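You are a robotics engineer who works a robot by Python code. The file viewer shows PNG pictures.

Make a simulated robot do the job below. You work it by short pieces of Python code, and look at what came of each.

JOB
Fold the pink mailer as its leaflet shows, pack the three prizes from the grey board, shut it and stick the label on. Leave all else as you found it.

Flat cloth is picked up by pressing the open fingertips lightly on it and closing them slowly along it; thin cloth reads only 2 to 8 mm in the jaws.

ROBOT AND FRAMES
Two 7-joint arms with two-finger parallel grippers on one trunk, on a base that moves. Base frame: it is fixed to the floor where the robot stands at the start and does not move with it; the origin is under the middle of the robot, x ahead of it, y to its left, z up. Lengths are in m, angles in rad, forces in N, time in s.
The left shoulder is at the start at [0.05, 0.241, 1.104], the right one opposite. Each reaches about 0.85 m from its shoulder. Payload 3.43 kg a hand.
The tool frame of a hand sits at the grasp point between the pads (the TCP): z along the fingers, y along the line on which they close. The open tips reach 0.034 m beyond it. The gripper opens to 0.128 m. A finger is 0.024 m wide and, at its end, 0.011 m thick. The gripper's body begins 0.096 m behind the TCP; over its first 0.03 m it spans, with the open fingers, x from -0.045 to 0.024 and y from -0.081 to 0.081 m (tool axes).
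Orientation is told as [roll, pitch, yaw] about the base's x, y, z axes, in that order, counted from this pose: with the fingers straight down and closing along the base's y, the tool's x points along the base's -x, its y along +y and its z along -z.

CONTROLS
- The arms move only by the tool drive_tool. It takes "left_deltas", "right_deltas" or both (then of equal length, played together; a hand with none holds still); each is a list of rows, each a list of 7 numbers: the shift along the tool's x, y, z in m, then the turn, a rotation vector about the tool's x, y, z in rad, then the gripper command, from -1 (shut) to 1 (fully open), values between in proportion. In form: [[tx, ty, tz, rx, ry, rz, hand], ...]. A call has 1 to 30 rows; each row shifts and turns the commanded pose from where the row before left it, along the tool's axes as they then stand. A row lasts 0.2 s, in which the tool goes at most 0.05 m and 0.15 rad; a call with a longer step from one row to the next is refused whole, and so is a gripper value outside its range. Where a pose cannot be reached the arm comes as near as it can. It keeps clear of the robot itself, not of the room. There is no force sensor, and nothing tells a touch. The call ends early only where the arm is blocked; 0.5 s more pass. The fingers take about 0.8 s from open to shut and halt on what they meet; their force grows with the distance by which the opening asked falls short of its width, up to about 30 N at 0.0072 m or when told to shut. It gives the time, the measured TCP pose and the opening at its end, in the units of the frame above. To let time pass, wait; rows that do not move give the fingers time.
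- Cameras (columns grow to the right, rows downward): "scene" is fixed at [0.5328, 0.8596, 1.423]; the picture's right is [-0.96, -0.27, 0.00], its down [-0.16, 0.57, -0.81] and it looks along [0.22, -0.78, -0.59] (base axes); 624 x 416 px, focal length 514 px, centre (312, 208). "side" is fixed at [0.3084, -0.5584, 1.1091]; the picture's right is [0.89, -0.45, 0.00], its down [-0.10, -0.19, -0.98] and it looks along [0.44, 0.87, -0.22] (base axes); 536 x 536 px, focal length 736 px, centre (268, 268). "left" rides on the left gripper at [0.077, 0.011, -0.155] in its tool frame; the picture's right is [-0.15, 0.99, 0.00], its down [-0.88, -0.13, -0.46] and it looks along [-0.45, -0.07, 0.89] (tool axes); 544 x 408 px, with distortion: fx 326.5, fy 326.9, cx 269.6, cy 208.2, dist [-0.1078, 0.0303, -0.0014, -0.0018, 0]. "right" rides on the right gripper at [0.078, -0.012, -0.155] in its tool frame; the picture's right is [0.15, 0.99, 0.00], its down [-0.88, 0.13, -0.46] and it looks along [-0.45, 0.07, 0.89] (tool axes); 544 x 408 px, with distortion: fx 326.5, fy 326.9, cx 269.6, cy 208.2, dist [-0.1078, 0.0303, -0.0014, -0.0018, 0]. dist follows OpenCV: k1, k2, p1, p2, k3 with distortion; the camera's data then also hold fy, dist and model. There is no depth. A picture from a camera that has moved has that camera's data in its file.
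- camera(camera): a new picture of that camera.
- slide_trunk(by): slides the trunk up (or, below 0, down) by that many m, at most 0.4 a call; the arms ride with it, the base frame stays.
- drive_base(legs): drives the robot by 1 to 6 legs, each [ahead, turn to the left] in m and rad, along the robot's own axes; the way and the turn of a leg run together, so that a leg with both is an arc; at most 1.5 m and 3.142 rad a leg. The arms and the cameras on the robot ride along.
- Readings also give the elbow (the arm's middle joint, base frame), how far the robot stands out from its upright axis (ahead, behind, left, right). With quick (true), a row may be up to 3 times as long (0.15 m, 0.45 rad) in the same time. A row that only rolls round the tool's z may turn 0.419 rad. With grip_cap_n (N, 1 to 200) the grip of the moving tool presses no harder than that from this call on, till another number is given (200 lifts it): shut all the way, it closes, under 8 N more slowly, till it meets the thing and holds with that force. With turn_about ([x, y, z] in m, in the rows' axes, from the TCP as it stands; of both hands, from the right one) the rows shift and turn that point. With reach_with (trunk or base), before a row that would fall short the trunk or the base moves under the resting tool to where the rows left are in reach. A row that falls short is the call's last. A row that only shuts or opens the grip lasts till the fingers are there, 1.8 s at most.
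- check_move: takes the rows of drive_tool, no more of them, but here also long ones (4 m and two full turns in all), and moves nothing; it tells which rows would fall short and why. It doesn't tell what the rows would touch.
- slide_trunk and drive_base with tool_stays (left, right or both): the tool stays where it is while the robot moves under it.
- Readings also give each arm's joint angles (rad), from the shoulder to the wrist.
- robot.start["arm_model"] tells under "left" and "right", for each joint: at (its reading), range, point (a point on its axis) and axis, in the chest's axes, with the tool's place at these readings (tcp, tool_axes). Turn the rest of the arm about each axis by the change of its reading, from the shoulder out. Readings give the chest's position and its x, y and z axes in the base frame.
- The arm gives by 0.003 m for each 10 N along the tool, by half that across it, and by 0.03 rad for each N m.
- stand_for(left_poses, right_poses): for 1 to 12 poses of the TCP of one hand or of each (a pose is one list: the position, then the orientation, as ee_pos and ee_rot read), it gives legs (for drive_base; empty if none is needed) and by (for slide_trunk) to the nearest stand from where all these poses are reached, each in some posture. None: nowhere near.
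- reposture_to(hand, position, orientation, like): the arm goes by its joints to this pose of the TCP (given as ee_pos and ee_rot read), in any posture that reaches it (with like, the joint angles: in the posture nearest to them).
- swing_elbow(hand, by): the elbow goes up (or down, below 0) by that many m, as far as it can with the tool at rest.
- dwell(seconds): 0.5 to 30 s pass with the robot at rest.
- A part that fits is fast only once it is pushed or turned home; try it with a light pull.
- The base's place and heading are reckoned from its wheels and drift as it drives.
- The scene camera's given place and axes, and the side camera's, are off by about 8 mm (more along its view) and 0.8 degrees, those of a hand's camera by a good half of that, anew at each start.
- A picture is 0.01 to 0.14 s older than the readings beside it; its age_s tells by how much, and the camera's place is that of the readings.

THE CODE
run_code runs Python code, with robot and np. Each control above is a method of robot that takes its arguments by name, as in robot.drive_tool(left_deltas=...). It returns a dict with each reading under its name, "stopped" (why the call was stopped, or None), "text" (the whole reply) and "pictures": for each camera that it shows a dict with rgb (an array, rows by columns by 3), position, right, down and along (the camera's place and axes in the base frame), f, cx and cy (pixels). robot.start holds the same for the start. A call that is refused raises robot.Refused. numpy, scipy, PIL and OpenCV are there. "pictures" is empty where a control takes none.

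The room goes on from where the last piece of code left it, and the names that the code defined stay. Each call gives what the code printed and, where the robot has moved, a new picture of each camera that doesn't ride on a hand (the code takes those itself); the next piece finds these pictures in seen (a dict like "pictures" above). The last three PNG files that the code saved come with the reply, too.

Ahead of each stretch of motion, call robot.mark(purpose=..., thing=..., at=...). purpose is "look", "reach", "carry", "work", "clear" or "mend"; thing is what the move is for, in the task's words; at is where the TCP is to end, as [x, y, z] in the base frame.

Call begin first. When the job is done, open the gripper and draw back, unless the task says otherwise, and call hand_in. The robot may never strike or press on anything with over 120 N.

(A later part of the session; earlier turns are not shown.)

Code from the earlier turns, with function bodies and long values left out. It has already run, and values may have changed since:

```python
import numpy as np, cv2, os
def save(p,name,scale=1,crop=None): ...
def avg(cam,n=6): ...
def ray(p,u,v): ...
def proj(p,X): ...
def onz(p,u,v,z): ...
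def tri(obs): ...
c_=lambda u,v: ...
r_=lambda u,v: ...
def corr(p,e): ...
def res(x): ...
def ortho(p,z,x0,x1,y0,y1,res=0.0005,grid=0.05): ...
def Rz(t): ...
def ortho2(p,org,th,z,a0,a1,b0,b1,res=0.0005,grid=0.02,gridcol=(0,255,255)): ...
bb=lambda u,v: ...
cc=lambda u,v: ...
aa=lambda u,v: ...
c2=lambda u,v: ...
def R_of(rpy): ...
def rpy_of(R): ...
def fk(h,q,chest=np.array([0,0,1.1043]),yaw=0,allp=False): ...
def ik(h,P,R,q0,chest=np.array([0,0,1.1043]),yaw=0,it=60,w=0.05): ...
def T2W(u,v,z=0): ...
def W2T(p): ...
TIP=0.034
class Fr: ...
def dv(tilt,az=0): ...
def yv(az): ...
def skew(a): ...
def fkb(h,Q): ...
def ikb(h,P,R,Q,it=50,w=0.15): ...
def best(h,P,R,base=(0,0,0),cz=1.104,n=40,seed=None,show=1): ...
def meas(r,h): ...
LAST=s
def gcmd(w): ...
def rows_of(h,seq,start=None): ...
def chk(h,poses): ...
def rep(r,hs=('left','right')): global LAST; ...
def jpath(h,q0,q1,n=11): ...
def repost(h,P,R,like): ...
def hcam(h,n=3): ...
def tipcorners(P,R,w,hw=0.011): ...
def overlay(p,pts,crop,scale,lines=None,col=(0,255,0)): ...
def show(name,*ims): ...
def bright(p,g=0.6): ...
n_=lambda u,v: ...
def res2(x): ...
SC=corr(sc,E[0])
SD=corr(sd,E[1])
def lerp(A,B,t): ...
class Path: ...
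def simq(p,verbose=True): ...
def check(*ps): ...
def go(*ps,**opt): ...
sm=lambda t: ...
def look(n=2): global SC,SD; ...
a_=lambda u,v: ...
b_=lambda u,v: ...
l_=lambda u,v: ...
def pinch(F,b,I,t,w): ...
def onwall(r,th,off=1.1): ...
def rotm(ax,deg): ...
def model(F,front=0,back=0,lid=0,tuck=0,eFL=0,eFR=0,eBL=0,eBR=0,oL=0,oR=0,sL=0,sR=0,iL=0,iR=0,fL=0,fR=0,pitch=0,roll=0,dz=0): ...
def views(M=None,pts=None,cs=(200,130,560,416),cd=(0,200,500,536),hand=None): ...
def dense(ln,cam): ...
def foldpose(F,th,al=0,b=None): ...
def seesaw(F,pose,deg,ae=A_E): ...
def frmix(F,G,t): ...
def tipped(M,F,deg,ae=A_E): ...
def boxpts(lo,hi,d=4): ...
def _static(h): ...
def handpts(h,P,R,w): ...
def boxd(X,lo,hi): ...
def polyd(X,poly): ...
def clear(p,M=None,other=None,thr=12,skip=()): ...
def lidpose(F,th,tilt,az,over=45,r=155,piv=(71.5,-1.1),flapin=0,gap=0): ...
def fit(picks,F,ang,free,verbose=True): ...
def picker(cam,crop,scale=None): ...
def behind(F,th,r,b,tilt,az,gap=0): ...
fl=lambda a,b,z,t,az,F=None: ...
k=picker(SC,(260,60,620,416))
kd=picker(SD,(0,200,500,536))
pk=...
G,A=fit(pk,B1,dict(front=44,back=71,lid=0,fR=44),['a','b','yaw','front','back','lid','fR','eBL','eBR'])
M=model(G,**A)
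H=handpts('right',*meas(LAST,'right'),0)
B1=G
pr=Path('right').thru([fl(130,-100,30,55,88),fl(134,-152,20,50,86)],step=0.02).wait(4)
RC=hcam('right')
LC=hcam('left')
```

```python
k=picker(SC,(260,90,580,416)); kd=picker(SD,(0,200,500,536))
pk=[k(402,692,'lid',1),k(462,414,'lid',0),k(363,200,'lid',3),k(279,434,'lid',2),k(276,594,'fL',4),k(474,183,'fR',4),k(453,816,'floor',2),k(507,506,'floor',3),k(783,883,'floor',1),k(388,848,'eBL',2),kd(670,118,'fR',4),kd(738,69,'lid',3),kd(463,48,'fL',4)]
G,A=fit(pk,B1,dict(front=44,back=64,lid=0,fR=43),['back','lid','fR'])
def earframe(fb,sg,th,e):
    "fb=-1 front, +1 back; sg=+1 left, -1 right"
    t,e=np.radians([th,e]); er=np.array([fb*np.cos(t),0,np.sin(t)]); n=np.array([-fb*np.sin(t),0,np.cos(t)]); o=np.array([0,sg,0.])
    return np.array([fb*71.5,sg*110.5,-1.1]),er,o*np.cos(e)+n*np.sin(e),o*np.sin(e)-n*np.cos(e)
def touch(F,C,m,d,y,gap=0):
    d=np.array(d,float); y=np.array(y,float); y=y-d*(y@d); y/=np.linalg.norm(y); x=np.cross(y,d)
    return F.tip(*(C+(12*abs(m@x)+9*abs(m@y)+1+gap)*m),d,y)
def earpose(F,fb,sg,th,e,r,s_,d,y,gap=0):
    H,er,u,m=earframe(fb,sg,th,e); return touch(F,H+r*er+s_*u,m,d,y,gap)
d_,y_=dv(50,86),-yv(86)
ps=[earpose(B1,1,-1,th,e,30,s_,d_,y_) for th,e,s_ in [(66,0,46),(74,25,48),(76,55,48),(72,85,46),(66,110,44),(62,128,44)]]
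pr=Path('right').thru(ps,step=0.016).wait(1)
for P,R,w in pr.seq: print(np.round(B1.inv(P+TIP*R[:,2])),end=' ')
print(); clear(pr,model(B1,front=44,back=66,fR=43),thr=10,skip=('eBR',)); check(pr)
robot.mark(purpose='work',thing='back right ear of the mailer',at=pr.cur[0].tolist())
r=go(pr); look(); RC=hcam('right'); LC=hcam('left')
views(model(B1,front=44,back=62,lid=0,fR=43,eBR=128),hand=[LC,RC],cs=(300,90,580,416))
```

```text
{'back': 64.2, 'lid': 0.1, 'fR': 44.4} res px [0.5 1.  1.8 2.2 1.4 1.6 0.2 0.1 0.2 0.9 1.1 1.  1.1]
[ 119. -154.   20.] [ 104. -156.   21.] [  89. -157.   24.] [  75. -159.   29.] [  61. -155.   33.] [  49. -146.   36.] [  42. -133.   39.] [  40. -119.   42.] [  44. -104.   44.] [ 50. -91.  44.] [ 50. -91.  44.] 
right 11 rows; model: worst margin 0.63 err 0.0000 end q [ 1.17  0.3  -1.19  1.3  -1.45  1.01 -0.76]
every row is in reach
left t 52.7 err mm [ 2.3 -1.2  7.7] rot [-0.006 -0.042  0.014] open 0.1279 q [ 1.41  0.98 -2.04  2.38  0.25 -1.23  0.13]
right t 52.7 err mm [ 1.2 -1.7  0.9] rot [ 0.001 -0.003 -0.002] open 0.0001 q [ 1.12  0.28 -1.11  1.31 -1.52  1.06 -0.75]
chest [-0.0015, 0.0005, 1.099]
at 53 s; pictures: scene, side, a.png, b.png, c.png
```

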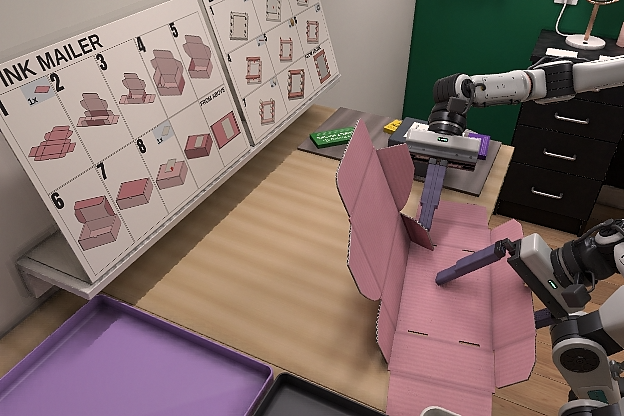

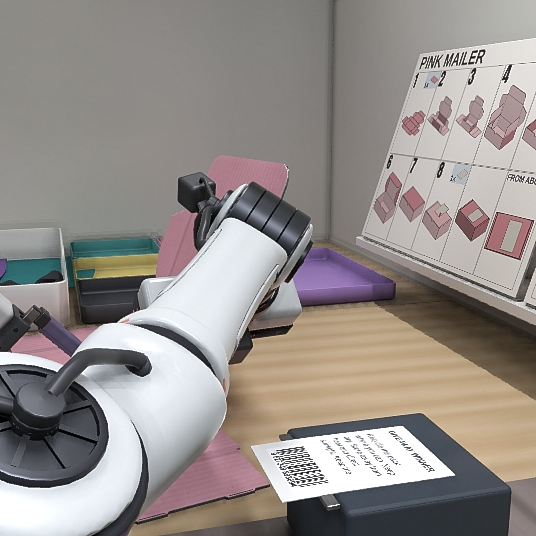

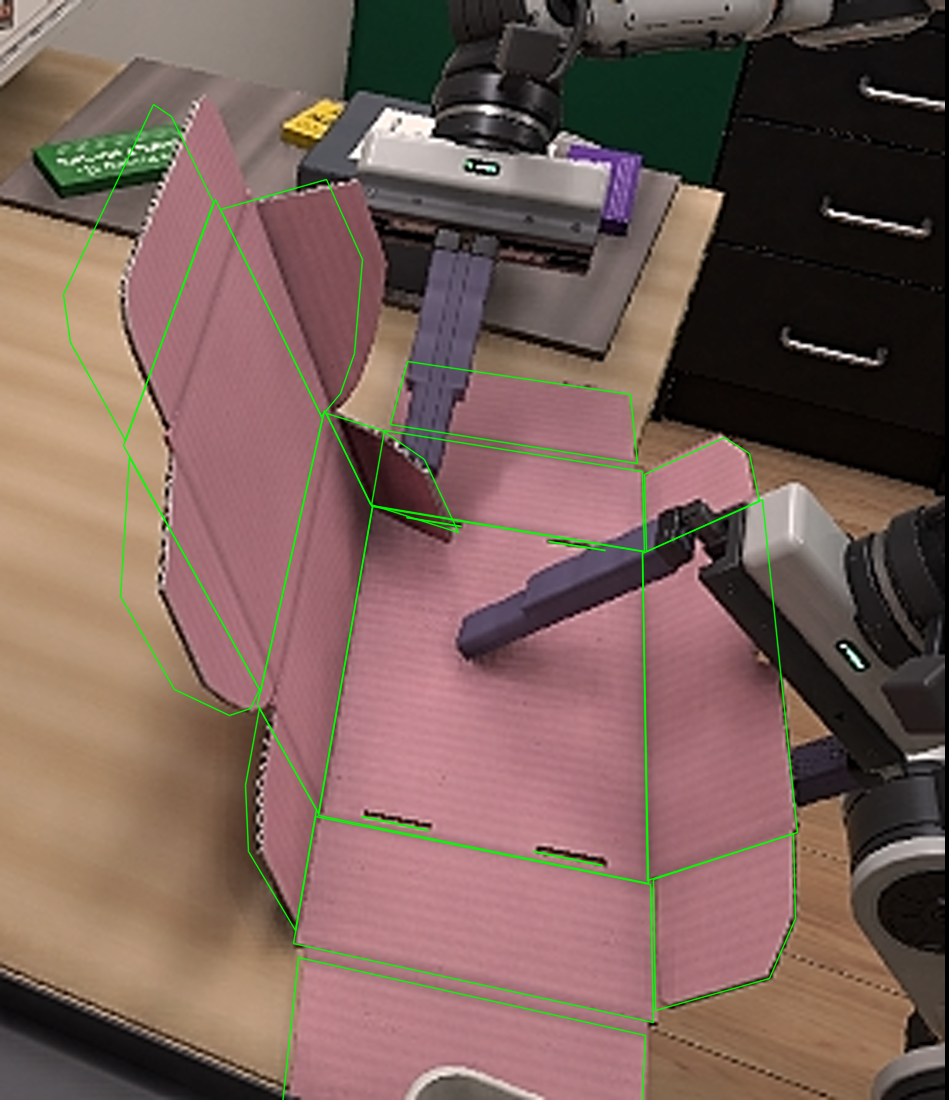

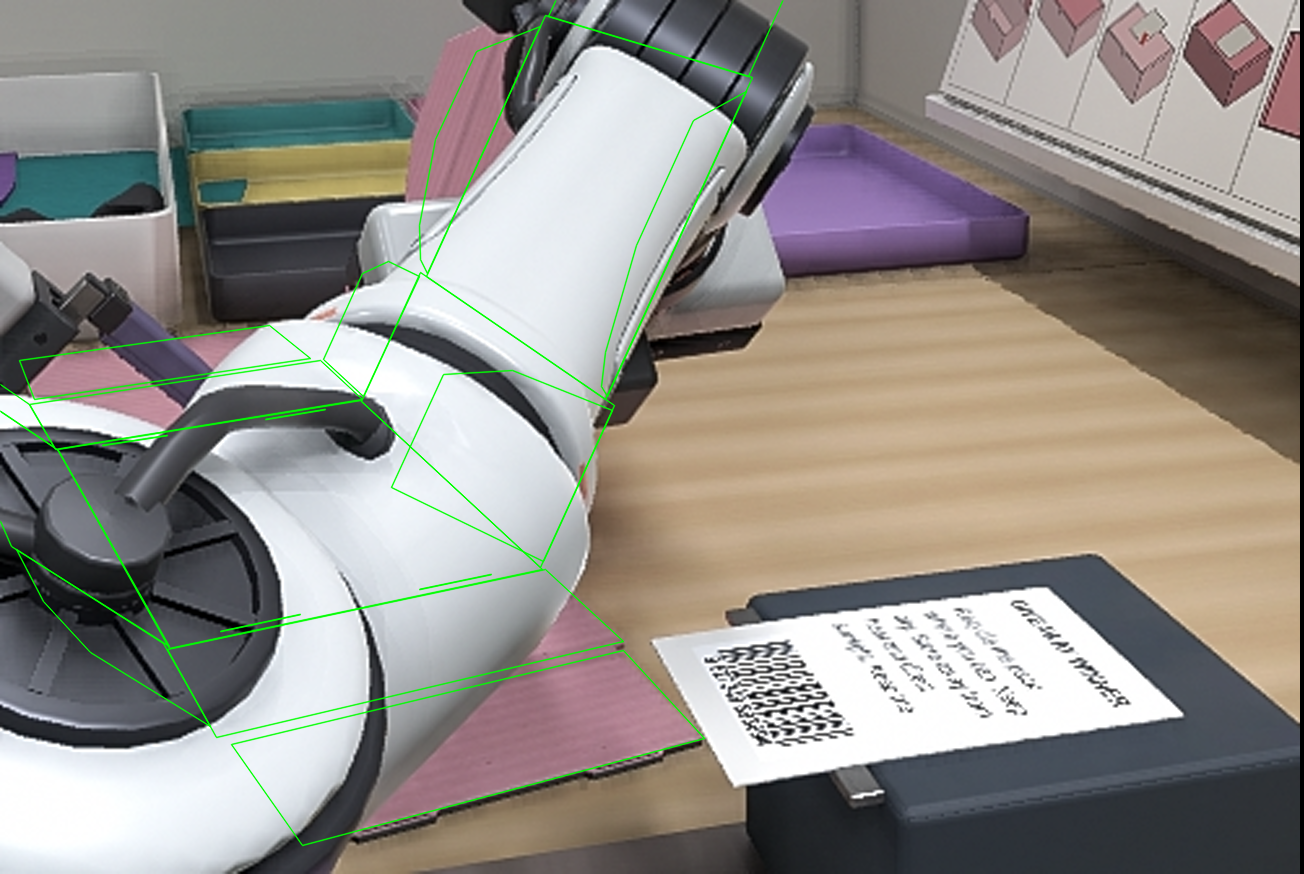

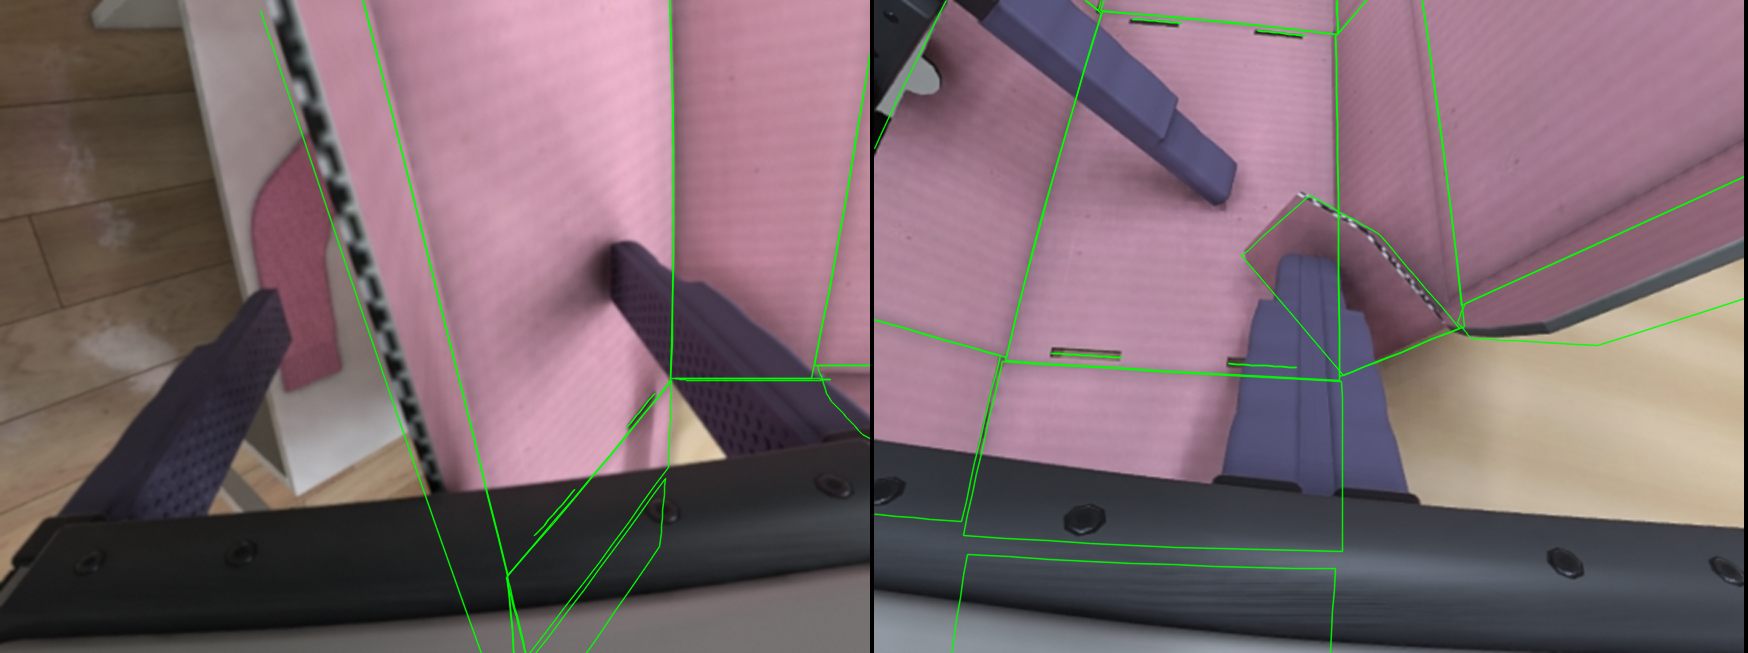

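```python
Mn=model(B1,front=44,back=65,fR=44,eBR=58)
d_,y_=dv(54,58),-yv(58)
app=[fl(32,-140,70,50,84),fl(-50,-205,70,51,70),fl(-128,-208,34,54,58),earpose(B1,-1,-1,44,0,32,50,d_,y_,gap=8)]
ps=[earpose(B1,-1,-1,th,e,32,s_,dv(t,az),-yv(az)) for th,e,s_,t,az in [(48,5,48,54,58),(55,28,48,54,62),(56,58,48,54,68),(52,88,46,54,74),(47,114,44,54,78),(44,134,44,54,80)]]
pr=Path('right').thru(app,step=0.035); n1=len(pr); clear(pr,Mn,thr=10)
pr.thru(ps,step=0.017).wait(1)
for P,R,w in pr.seq: print(np.round(B1.inv(P+TIP*R[:,2])),end=' ')
print(n1); clear(pr,Mn,thr=10,skip=('eFR',)); check(pr)
```

```text
right ('f+', 'eBR') [(0, -1), (1, 7)]
   right ('f-', 'eBR') [(0, 1)]
   right ('f+', 'eFR') [(7, 8), (8, 4)]
   right ('f-', 'eFR') [(7, 9), (8, 10)]
[  40. -118.   59.] [  22. -144.   67.] [  -1. -166.   70.] [ -26. -185.   69.] [ -53. -199.   65.] [ -82. -206.   55.] [-109. -205.   41.] [-121. -187.   21.] [-111. -160.    4.] [-100. -160.   16.] [ -87. -159.   26.] [ -75. -155.   35.] [ -64. -146.   43.] [ -58. -132.   49.] [ -57. -116.   52.] [ -62. -100.   51.] [-69. -85.  47.] [-69. -85.  47.] 9
   right ('f+', 'eBR') [(0, -1), (1, 7)]
   right ('f-', 'eBR') [(0, 1)]
right 18 rows; model: worst margin 0.09 err 0.0000 end q [ 1.    0.52 -1.22  1.94 -1.87  0.85 -0.18]
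every row is in reach
at 53 s; pictures: scene, side
```

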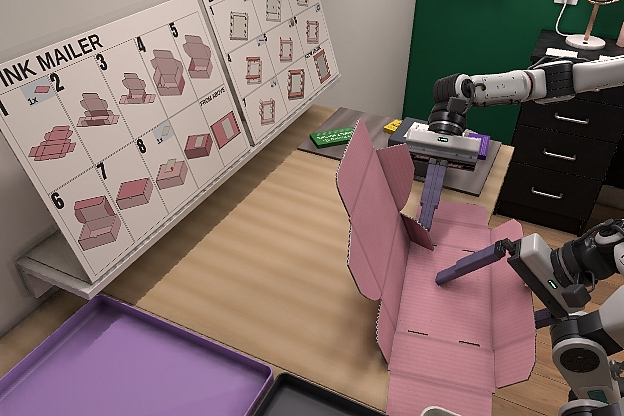

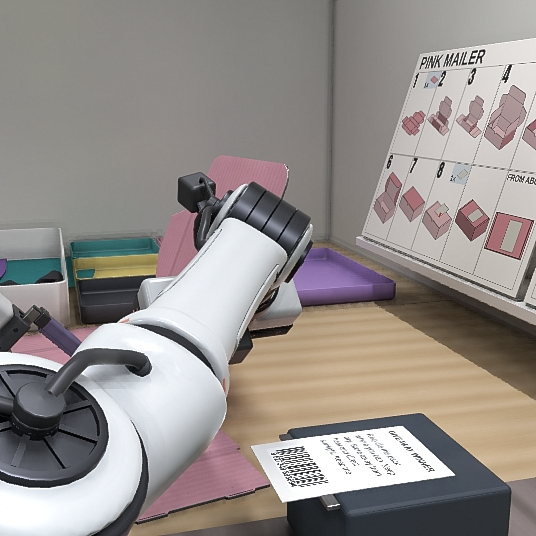

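```python
app=[fl(32,-140,70,50,84),fl(-50,-210,70,51,70),fl(-135,-216,24,54,58),earpose(B1,-1,-1,44,0,32,50,d_,y_,gap=11)]
pr=Path('right').thru(app,step=0.033); clear(pr,Mn,thr=10)
robot.mark(purpose='work',thing='front right ear of the mailer',at=ps[-1][0].tolist())
pr.thru(ps,step=0.017).wait(1)
r=go(pr); look(); RC=hcam('right'); LC=hcam('left')
views(model(B1,front=46,back=65,lid=0,fR=44,eBR=58,eFR=134),hand=[LC,RC],cs=(300,90,580,416))
```

```text
right ('f+', 'eBR') [(0, -1), (1, 4)]
   right ('f-', 'eBR') [(0, 1)]
   right ('f+', 'eFR') [(9, 6)]
left t 57.0 err mm [ 2.3 -1.3  7.7] rot [-0.006 -0.042  0.014] open 0.1278 q [ 1.4   0.97 -2.04  2.37  0.24 -1.23  0.13]
right t 57.0 err mm [ 0.5 -1.3  0.1] rot [-0.002 -0.     0.002] open 0.0001 q [ 0.94  0.5  -1.16  1.93 -1.9   0.89 -0.2 ]
chest [-0.0007, 0.0001, 1.1029]
at 57 s; pictures: scene, side, a.png, b.png, c.png
```

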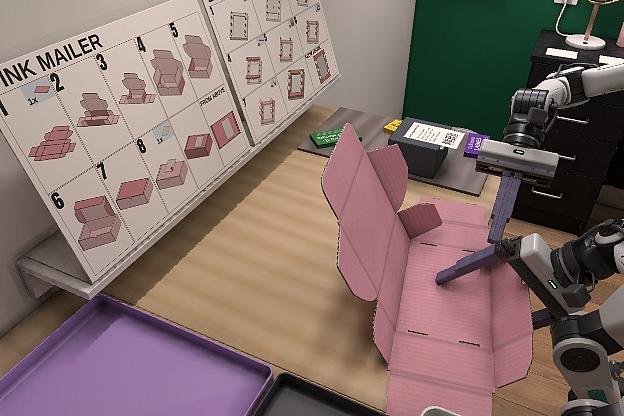

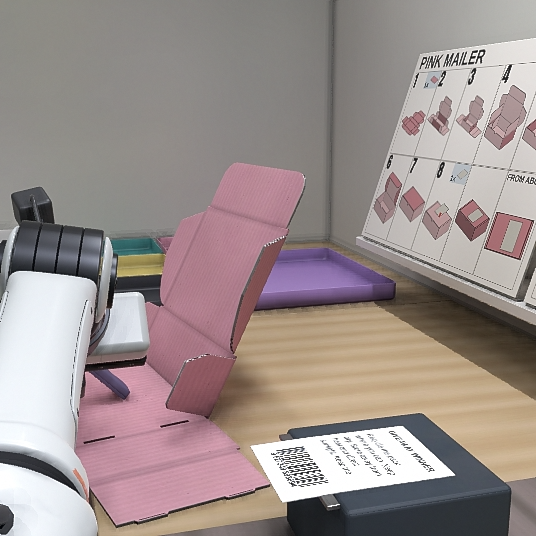

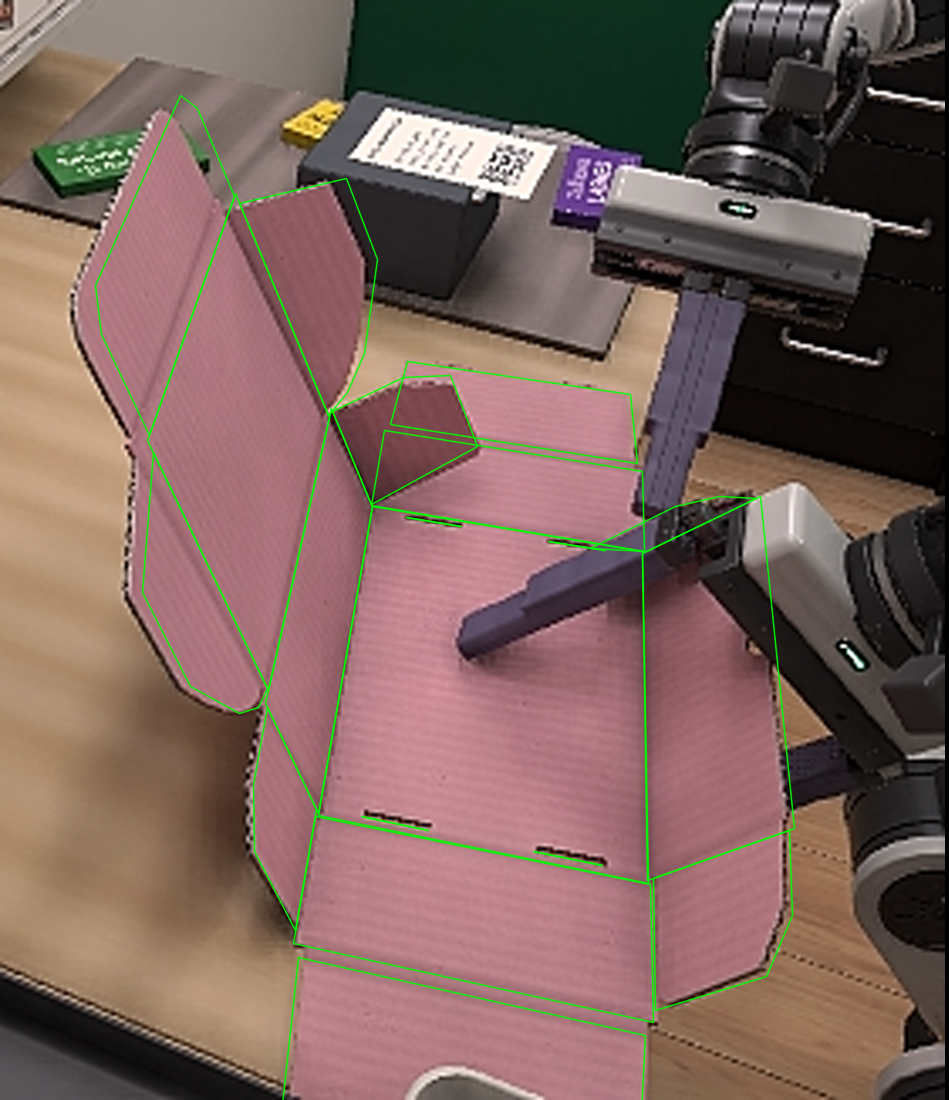

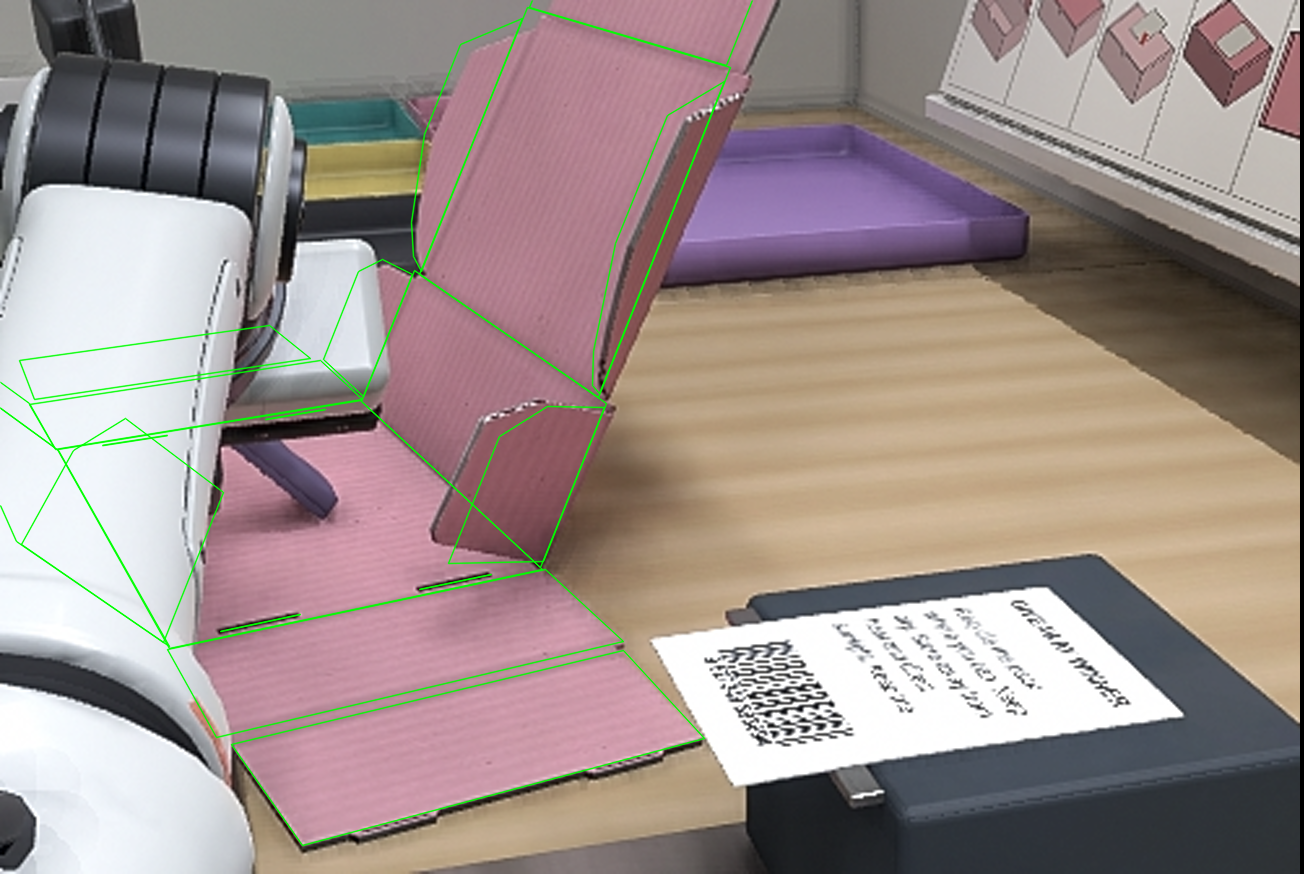

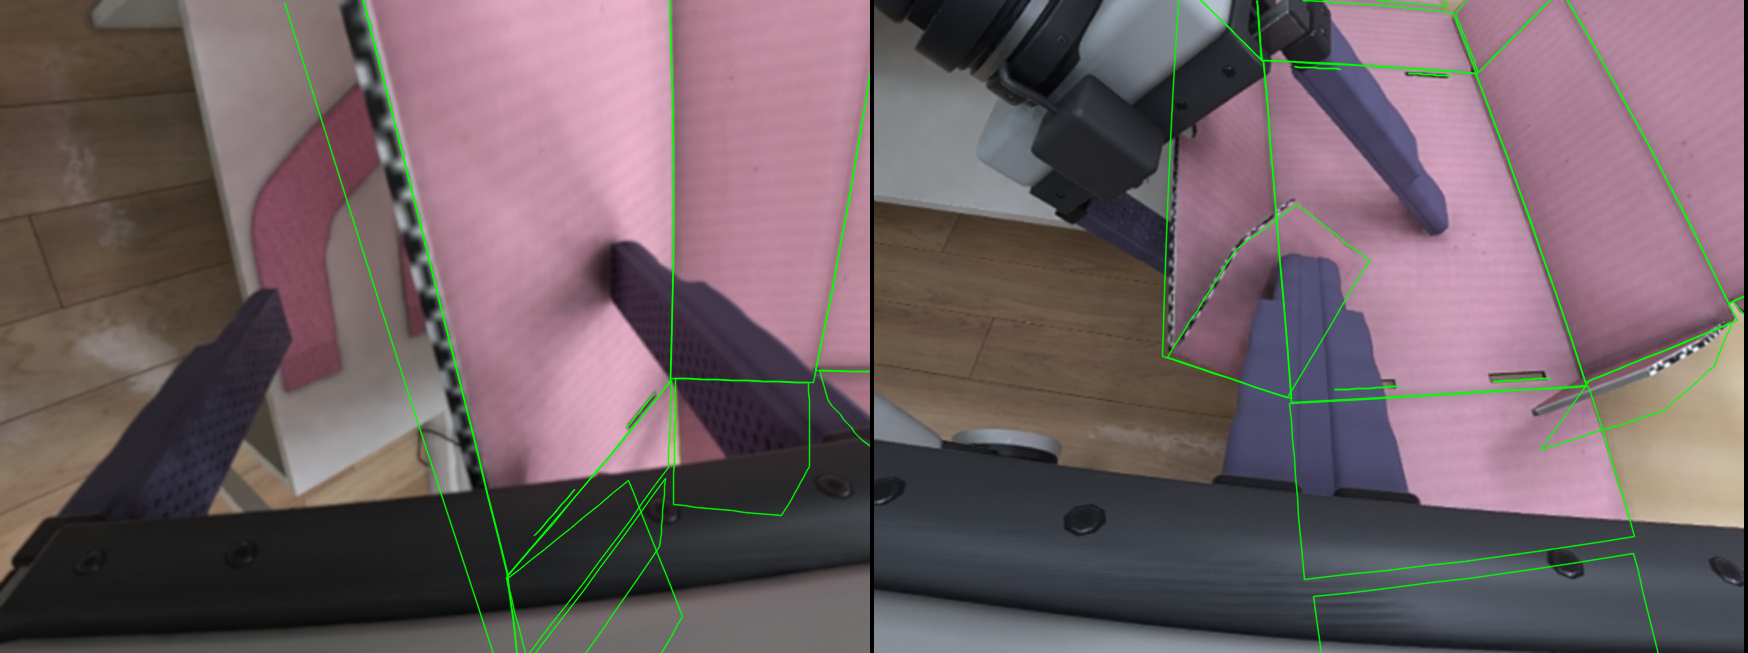

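```python
def fing(F,a,b,z,pitch,lean,w,which):
    "closing along a; pitch: fingers point to +a; lean: fingers point to -b; (a,b,z) is the middle of the end of the far (+1) or near (-1) finger"
    Q=rotm((-1,0,0),lean)@rotm((0,-1,0),pitch); d=Q@np.array([0,0,-1.]); y=Q@np.array([1.,0,0])
    return F.tip(*(np.array([a,b,z])-which*y*(w/2+5)),d,y)
Mn=model(B1,front=46,back=63,fR=44,eBR=67,eFR=67)
pl=Path('left').thru([fing(B1,8,-10,28,41,0,128,1),fing(B1,3,70,36,41,0,128,1),fing(B1,0,200,60,36,4,128,1),fing(B1,52,210,80,18,10,128,1),fing(B1,117,192,62,0,12,128,1),fing(B1,118,172,20,0,12,128,1)],step=0.036)
pr=Path('right').thru([fl(-45,-100,72,52,84),fl(0,-95,70,48,90),fl(4,-48,24,45,90),fl(4,-38,14,45,90)],step=0.022).to(fl(4,-38,2,45,90),step=0.006)
clear(pl,Mn,other=pr,thr=10); clear(pr,Mn,other=pl,thr=8); check(pl,pr)
```

```text
left ('f-', 'eFL') [(7, 9)]
   right ('f+', 'eFR') [(0, -1)]
   right ('f-', 'eFR') [(0, -1), (1, 5)]
   right ('body', 'fR') [(6, 7), (7, 6), (8, 6), (9, 5)]
   right ('f+', 'table') [(7, 8), (8, 2), (9, -4)]
   right ('f+', 'floor') [(7, 6), (8, 0), (9, -1)]
   right ('f-', 'table') [(7, 8), (8, 2), (9, -4)]
   right ('f-', 'floor') [(7, 6), (8, 0), (9, -1)]
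   right ('body', 'eFR') [(9, 6)]
left 13 rows; model: worst margin 0.04 err 0.0000 end q [ 1.47  0.99 -1.47  1.25  1.72 -1.52 -1.3 ]
right 10 rows; model: worst margin 0.58 err 0.0000 end q [ 1.15  0.18 -1.29  1.31 -1.57  0.98 -0.66]
every row is in reach
at 57 s; pictures: scene, side
```

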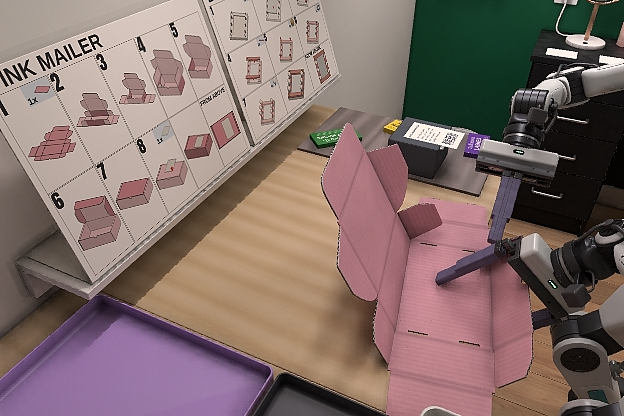

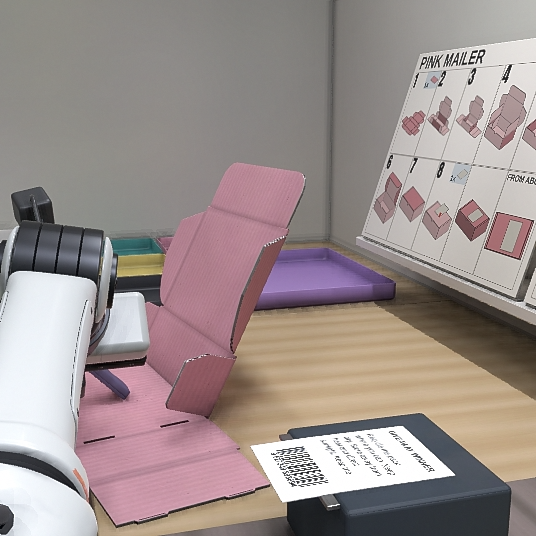

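```python
pr=Path('right').thru([fl(-45,-100,72,52,82),fl(0,-95,70,46,82),fl(6,-48,24,41,82),fl(6,-38,14,41,82)],step=0.022).to(fl(6,-38,1.5,41,82),step=0.006)
clear(pr,Mn,other=pl,thr=9,skip=('table','floor'))
robot.mark(purpose='reach',thing='back left ear of the mailer',at=pl.cur[0].tolist())
r=go(pl,pr); look(); RC=hcam('right'); LC=hcam('left')
views(Mn,hand=[LC,RC],cs=(300,90,580,416))
```

```text
right ('f+', 'eFR') [(0, -1)]
   right ('f-', 'eFR') [(0, -1), (1, 5)]
   right ('body', 'eFR') [(10, 5)]
left t 60.5 err mm [-0.   0.6  0.9] rot [ 0.003 -0.005  0.001] open 0.1263 q [ 1.68  0.99 -1.79  1.25  1.87 -1.4  -1.32]
right t 60.5 err mm [-0.4  0.2  8.2] rot [ 0.009 -0.001  0.002] open 0.0001 q [ 1.13  0.17 -1.25  1.41 -1.79  1.03 -0.38]
chest [-0.0008, -0.0006, 1.1028]
at 61 s; pictures: scene, side, a.png, b.png, c.png
```

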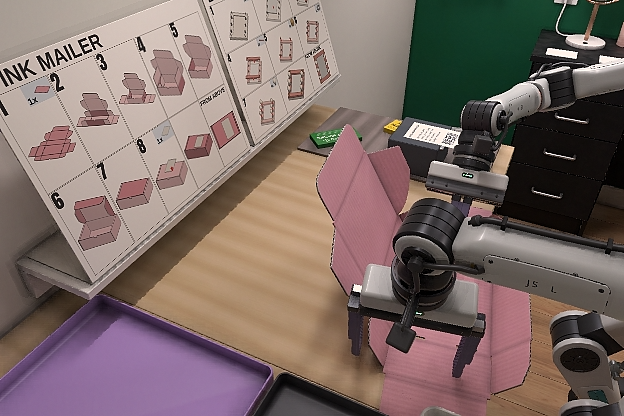

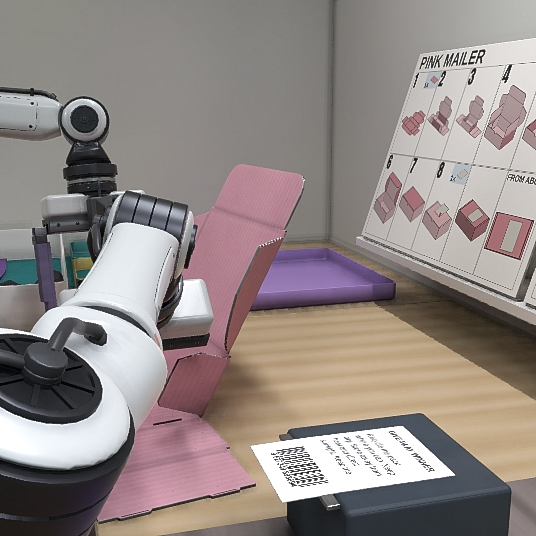

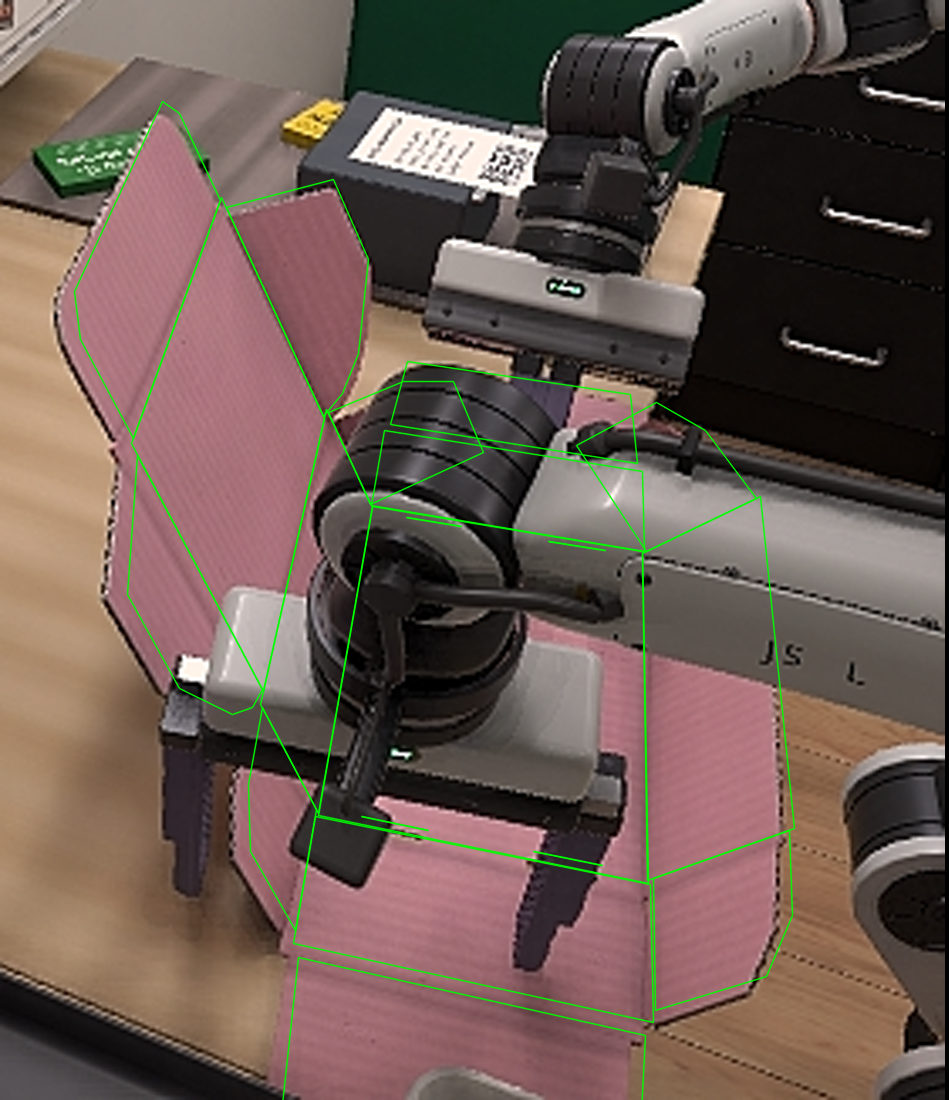

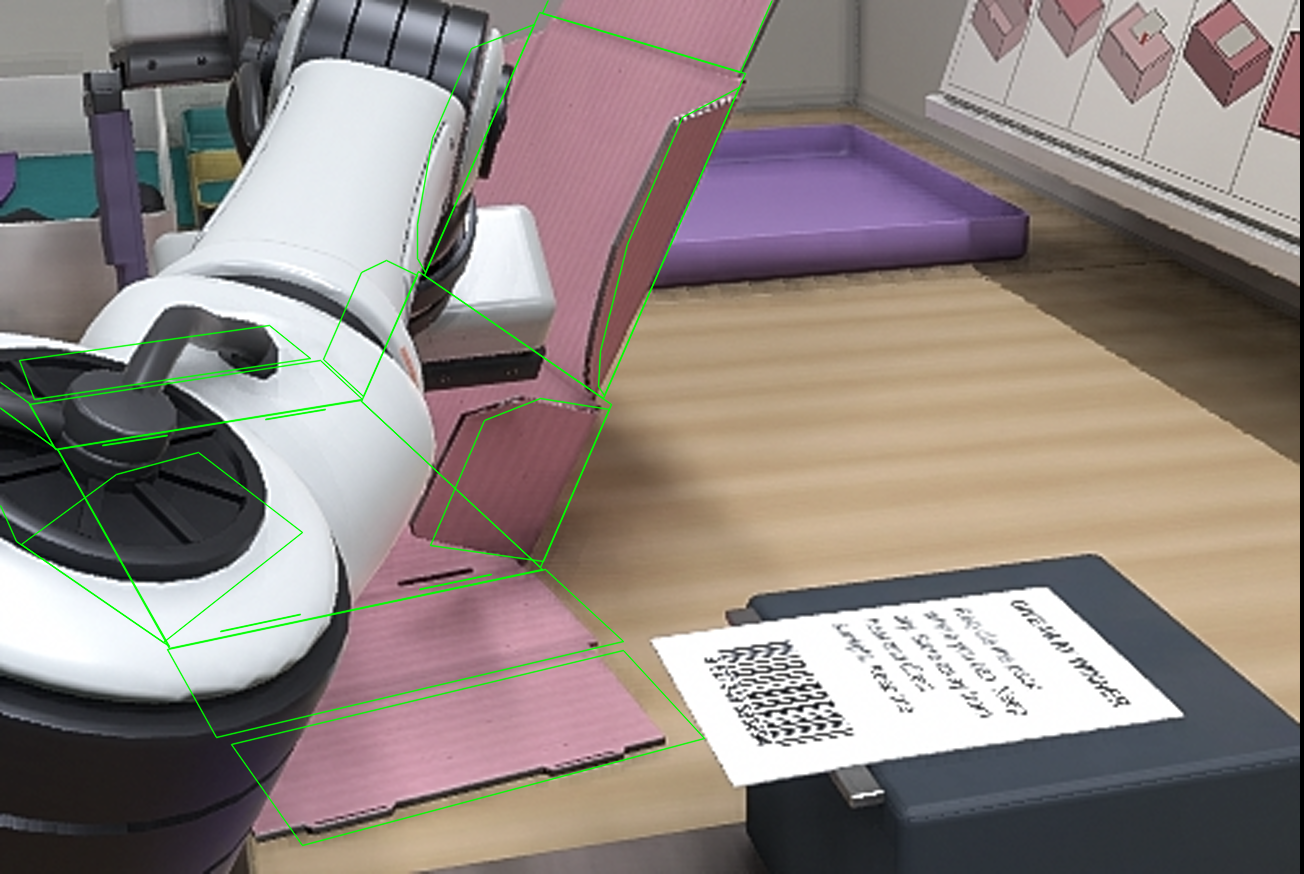

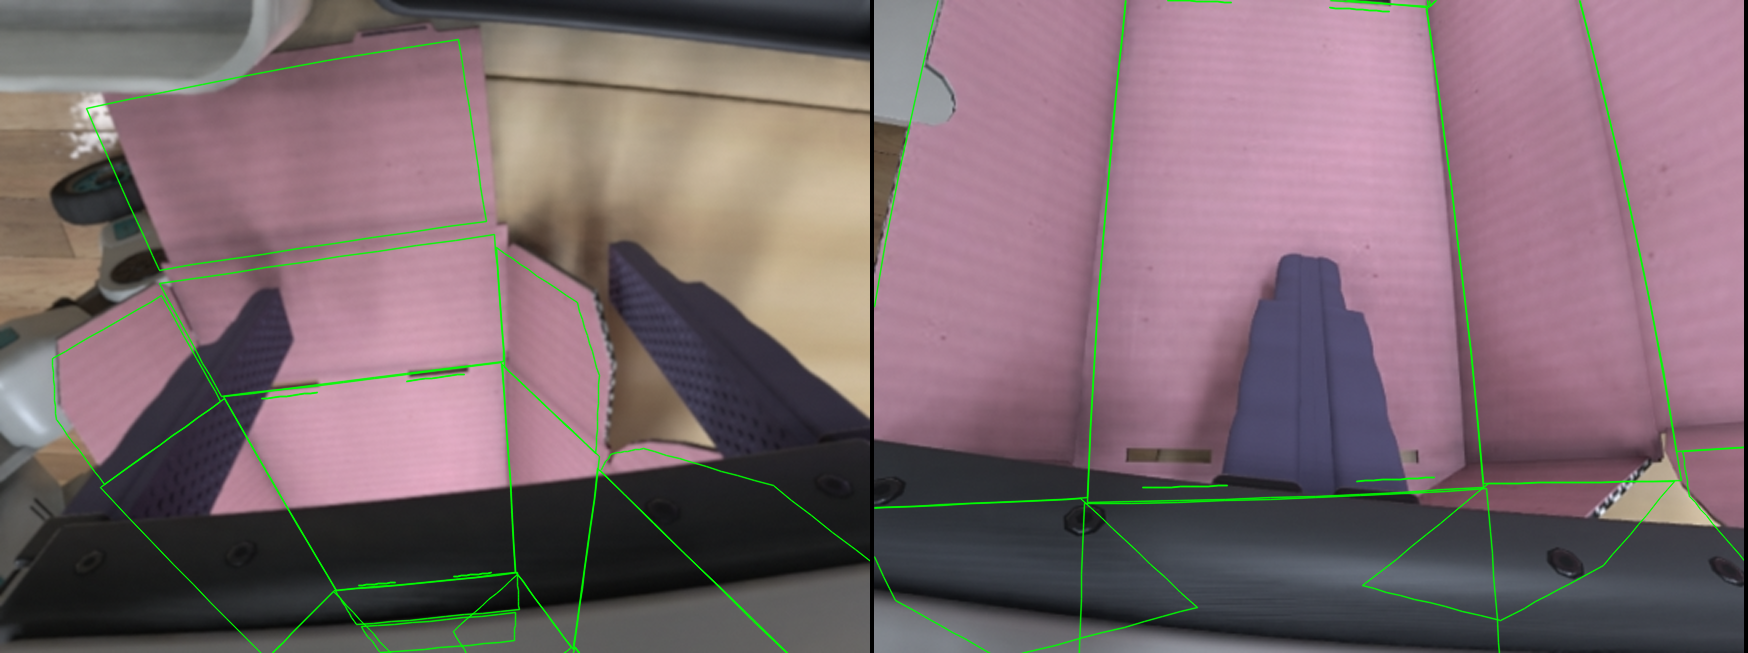

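```python
import inspect
names=['look','hcam','views','picker','fit','model','fing','pinch','onwall','foldpose','fl','clear','check','go','rep','best','handpts','tipcorners','tipped','overlay','show','save','ortho2','proj','onz','tri','dv','yv','rotm','polyd','earframe','earpose','touch','repost','meas']
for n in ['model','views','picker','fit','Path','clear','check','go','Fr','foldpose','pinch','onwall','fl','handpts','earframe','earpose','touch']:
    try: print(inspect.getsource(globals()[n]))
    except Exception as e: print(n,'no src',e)
look(); LC=hcam('left'); RC=hcam('right')
M=model(B1,front=47,back=63,fR=44,eBR=67,eFR=67)
views(M,hand=[LC,RC])
print(B1.__dict__)
```

```text
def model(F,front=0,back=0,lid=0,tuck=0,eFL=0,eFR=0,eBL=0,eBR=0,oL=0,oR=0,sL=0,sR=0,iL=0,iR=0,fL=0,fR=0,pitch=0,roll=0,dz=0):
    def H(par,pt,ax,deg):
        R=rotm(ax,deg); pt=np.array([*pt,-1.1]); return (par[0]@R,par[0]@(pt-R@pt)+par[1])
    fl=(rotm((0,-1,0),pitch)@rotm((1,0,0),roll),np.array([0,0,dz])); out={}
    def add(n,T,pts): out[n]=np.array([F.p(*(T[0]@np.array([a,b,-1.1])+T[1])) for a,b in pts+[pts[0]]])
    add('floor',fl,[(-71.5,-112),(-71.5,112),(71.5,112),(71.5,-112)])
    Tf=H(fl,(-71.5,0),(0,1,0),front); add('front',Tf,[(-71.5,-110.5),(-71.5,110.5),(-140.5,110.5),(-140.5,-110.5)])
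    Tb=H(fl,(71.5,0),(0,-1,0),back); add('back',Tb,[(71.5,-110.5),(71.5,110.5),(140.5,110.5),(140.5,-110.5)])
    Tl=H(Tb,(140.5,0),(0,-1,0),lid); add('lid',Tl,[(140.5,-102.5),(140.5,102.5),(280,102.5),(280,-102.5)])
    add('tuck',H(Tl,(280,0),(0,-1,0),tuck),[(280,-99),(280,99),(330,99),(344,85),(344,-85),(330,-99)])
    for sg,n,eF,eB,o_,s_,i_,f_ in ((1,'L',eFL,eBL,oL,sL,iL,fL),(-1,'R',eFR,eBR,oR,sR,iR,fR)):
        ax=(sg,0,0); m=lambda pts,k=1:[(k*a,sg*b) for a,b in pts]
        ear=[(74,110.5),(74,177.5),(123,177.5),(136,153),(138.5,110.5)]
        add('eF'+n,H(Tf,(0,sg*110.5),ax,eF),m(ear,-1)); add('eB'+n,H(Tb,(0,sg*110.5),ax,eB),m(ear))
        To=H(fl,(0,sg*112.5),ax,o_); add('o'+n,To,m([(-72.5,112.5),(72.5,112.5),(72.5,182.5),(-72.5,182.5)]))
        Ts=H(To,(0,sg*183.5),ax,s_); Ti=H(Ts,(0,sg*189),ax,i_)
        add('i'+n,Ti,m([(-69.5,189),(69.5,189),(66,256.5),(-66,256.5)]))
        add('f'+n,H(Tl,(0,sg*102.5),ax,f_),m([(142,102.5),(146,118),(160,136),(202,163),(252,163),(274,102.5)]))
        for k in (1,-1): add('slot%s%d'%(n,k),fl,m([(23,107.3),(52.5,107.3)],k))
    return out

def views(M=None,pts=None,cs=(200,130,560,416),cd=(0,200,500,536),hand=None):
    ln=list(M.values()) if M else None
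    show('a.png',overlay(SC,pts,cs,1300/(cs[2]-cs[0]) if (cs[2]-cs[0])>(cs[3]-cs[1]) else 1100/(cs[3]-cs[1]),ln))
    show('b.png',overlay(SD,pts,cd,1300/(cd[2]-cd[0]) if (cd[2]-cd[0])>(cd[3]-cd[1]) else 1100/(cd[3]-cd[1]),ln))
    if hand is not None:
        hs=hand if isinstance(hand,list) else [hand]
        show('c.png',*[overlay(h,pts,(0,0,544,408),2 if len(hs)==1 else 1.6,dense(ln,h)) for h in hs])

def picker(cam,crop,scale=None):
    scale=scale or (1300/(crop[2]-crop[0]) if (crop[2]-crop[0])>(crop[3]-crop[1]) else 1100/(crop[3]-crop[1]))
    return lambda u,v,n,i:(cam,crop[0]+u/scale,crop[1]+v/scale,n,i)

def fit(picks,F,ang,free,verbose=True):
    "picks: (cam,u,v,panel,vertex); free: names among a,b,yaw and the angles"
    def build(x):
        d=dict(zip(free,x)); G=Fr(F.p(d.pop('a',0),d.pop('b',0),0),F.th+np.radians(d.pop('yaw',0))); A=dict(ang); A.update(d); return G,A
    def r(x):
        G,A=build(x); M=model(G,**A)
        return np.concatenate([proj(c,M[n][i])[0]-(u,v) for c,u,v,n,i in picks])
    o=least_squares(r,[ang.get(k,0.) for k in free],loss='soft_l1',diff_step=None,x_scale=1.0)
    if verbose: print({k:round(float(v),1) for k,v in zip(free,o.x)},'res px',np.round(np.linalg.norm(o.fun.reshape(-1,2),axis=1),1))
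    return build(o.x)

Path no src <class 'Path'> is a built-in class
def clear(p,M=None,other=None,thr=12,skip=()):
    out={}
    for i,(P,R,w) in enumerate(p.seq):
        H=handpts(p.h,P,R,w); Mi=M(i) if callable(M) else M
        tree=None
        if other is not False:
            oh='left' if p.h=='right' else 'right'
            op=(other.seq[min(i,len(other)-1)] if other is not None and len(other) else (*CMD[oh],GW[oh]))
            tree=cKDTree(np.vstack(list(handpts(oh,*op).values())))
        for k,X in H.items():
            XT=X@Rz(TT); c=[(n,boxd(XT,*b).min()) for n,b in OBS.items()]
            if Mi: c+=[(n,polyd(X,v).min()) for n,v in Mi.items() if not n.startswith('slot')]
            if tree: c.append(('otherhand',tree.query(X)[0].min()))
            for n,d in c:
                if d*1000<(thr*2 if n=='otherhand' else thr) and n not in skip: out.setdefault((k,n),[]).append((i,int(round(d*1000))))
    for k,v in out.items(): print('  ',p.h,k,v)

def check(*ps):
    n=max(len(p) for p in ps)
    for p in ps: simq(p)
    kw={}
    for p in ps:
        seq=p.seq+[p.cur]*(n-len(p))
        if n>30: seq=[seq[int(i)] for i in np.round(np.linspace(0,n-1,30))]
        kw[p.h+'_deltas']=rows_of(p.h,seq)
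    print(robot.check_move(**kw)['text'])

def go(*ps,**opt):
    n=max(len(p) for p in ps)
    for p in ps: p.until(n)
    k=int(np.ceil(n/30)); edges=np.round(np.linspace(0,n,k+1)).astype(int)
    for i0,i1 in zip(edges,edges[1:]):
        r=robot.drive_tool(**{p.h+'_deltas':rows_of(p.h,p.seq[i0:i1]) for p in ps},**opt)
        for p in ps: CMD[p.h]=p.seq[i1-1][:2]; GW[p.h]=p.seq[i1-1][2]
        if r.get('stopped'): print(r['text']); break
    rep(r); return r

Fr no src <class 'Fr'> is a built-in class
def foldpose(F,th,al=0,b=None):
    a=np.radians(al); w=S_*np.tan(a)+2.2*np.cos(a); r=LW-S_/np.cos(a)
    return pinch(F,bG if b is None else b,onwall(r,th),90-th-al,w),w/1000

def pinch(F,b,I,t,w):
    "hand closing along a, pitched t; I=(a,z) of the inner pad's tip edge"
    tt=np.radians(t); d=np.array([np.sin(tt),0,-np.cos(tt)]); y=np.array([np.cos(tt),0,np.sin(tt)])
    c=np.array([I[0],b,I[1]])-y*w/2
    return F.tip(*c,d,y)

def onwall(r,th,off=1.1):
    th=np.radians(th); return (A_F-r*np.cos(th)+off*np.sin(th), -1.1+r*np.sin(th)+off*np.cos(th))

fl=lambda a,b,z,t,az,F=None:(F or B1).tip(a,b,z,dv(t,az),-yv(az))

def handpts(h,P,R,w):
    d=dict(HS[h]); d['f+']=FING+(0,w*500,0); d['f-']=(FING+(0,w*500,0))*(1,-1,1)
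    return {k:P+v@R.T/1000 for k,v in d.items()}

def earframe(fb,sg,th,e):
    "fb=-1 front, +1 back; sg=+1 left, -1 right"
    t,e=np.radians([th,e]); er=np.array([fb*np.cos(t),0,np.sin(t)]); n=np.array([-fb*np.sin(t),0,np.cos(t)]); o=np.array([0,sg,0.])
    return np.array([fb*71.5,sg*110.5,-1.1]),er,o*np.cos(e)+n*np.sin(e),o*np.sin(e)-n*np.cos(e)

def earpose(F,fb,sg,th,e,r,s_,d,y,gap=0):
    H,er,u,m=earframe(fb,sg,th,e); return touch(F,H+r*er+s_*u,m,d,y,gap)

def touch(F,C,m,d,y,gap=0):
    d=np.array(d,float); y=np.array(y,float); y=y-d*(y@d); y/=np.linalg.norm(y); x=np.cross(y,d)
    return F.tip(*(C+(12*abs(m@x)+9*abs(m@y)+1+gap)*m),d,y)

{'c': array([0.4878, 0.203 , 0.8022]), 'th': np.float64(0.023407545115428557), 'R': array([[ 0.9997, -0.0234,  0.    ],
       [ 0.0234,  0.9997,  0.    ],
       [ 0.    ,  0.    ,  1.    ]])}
at 61 s; pictures: a.png, b.png, c.png
```

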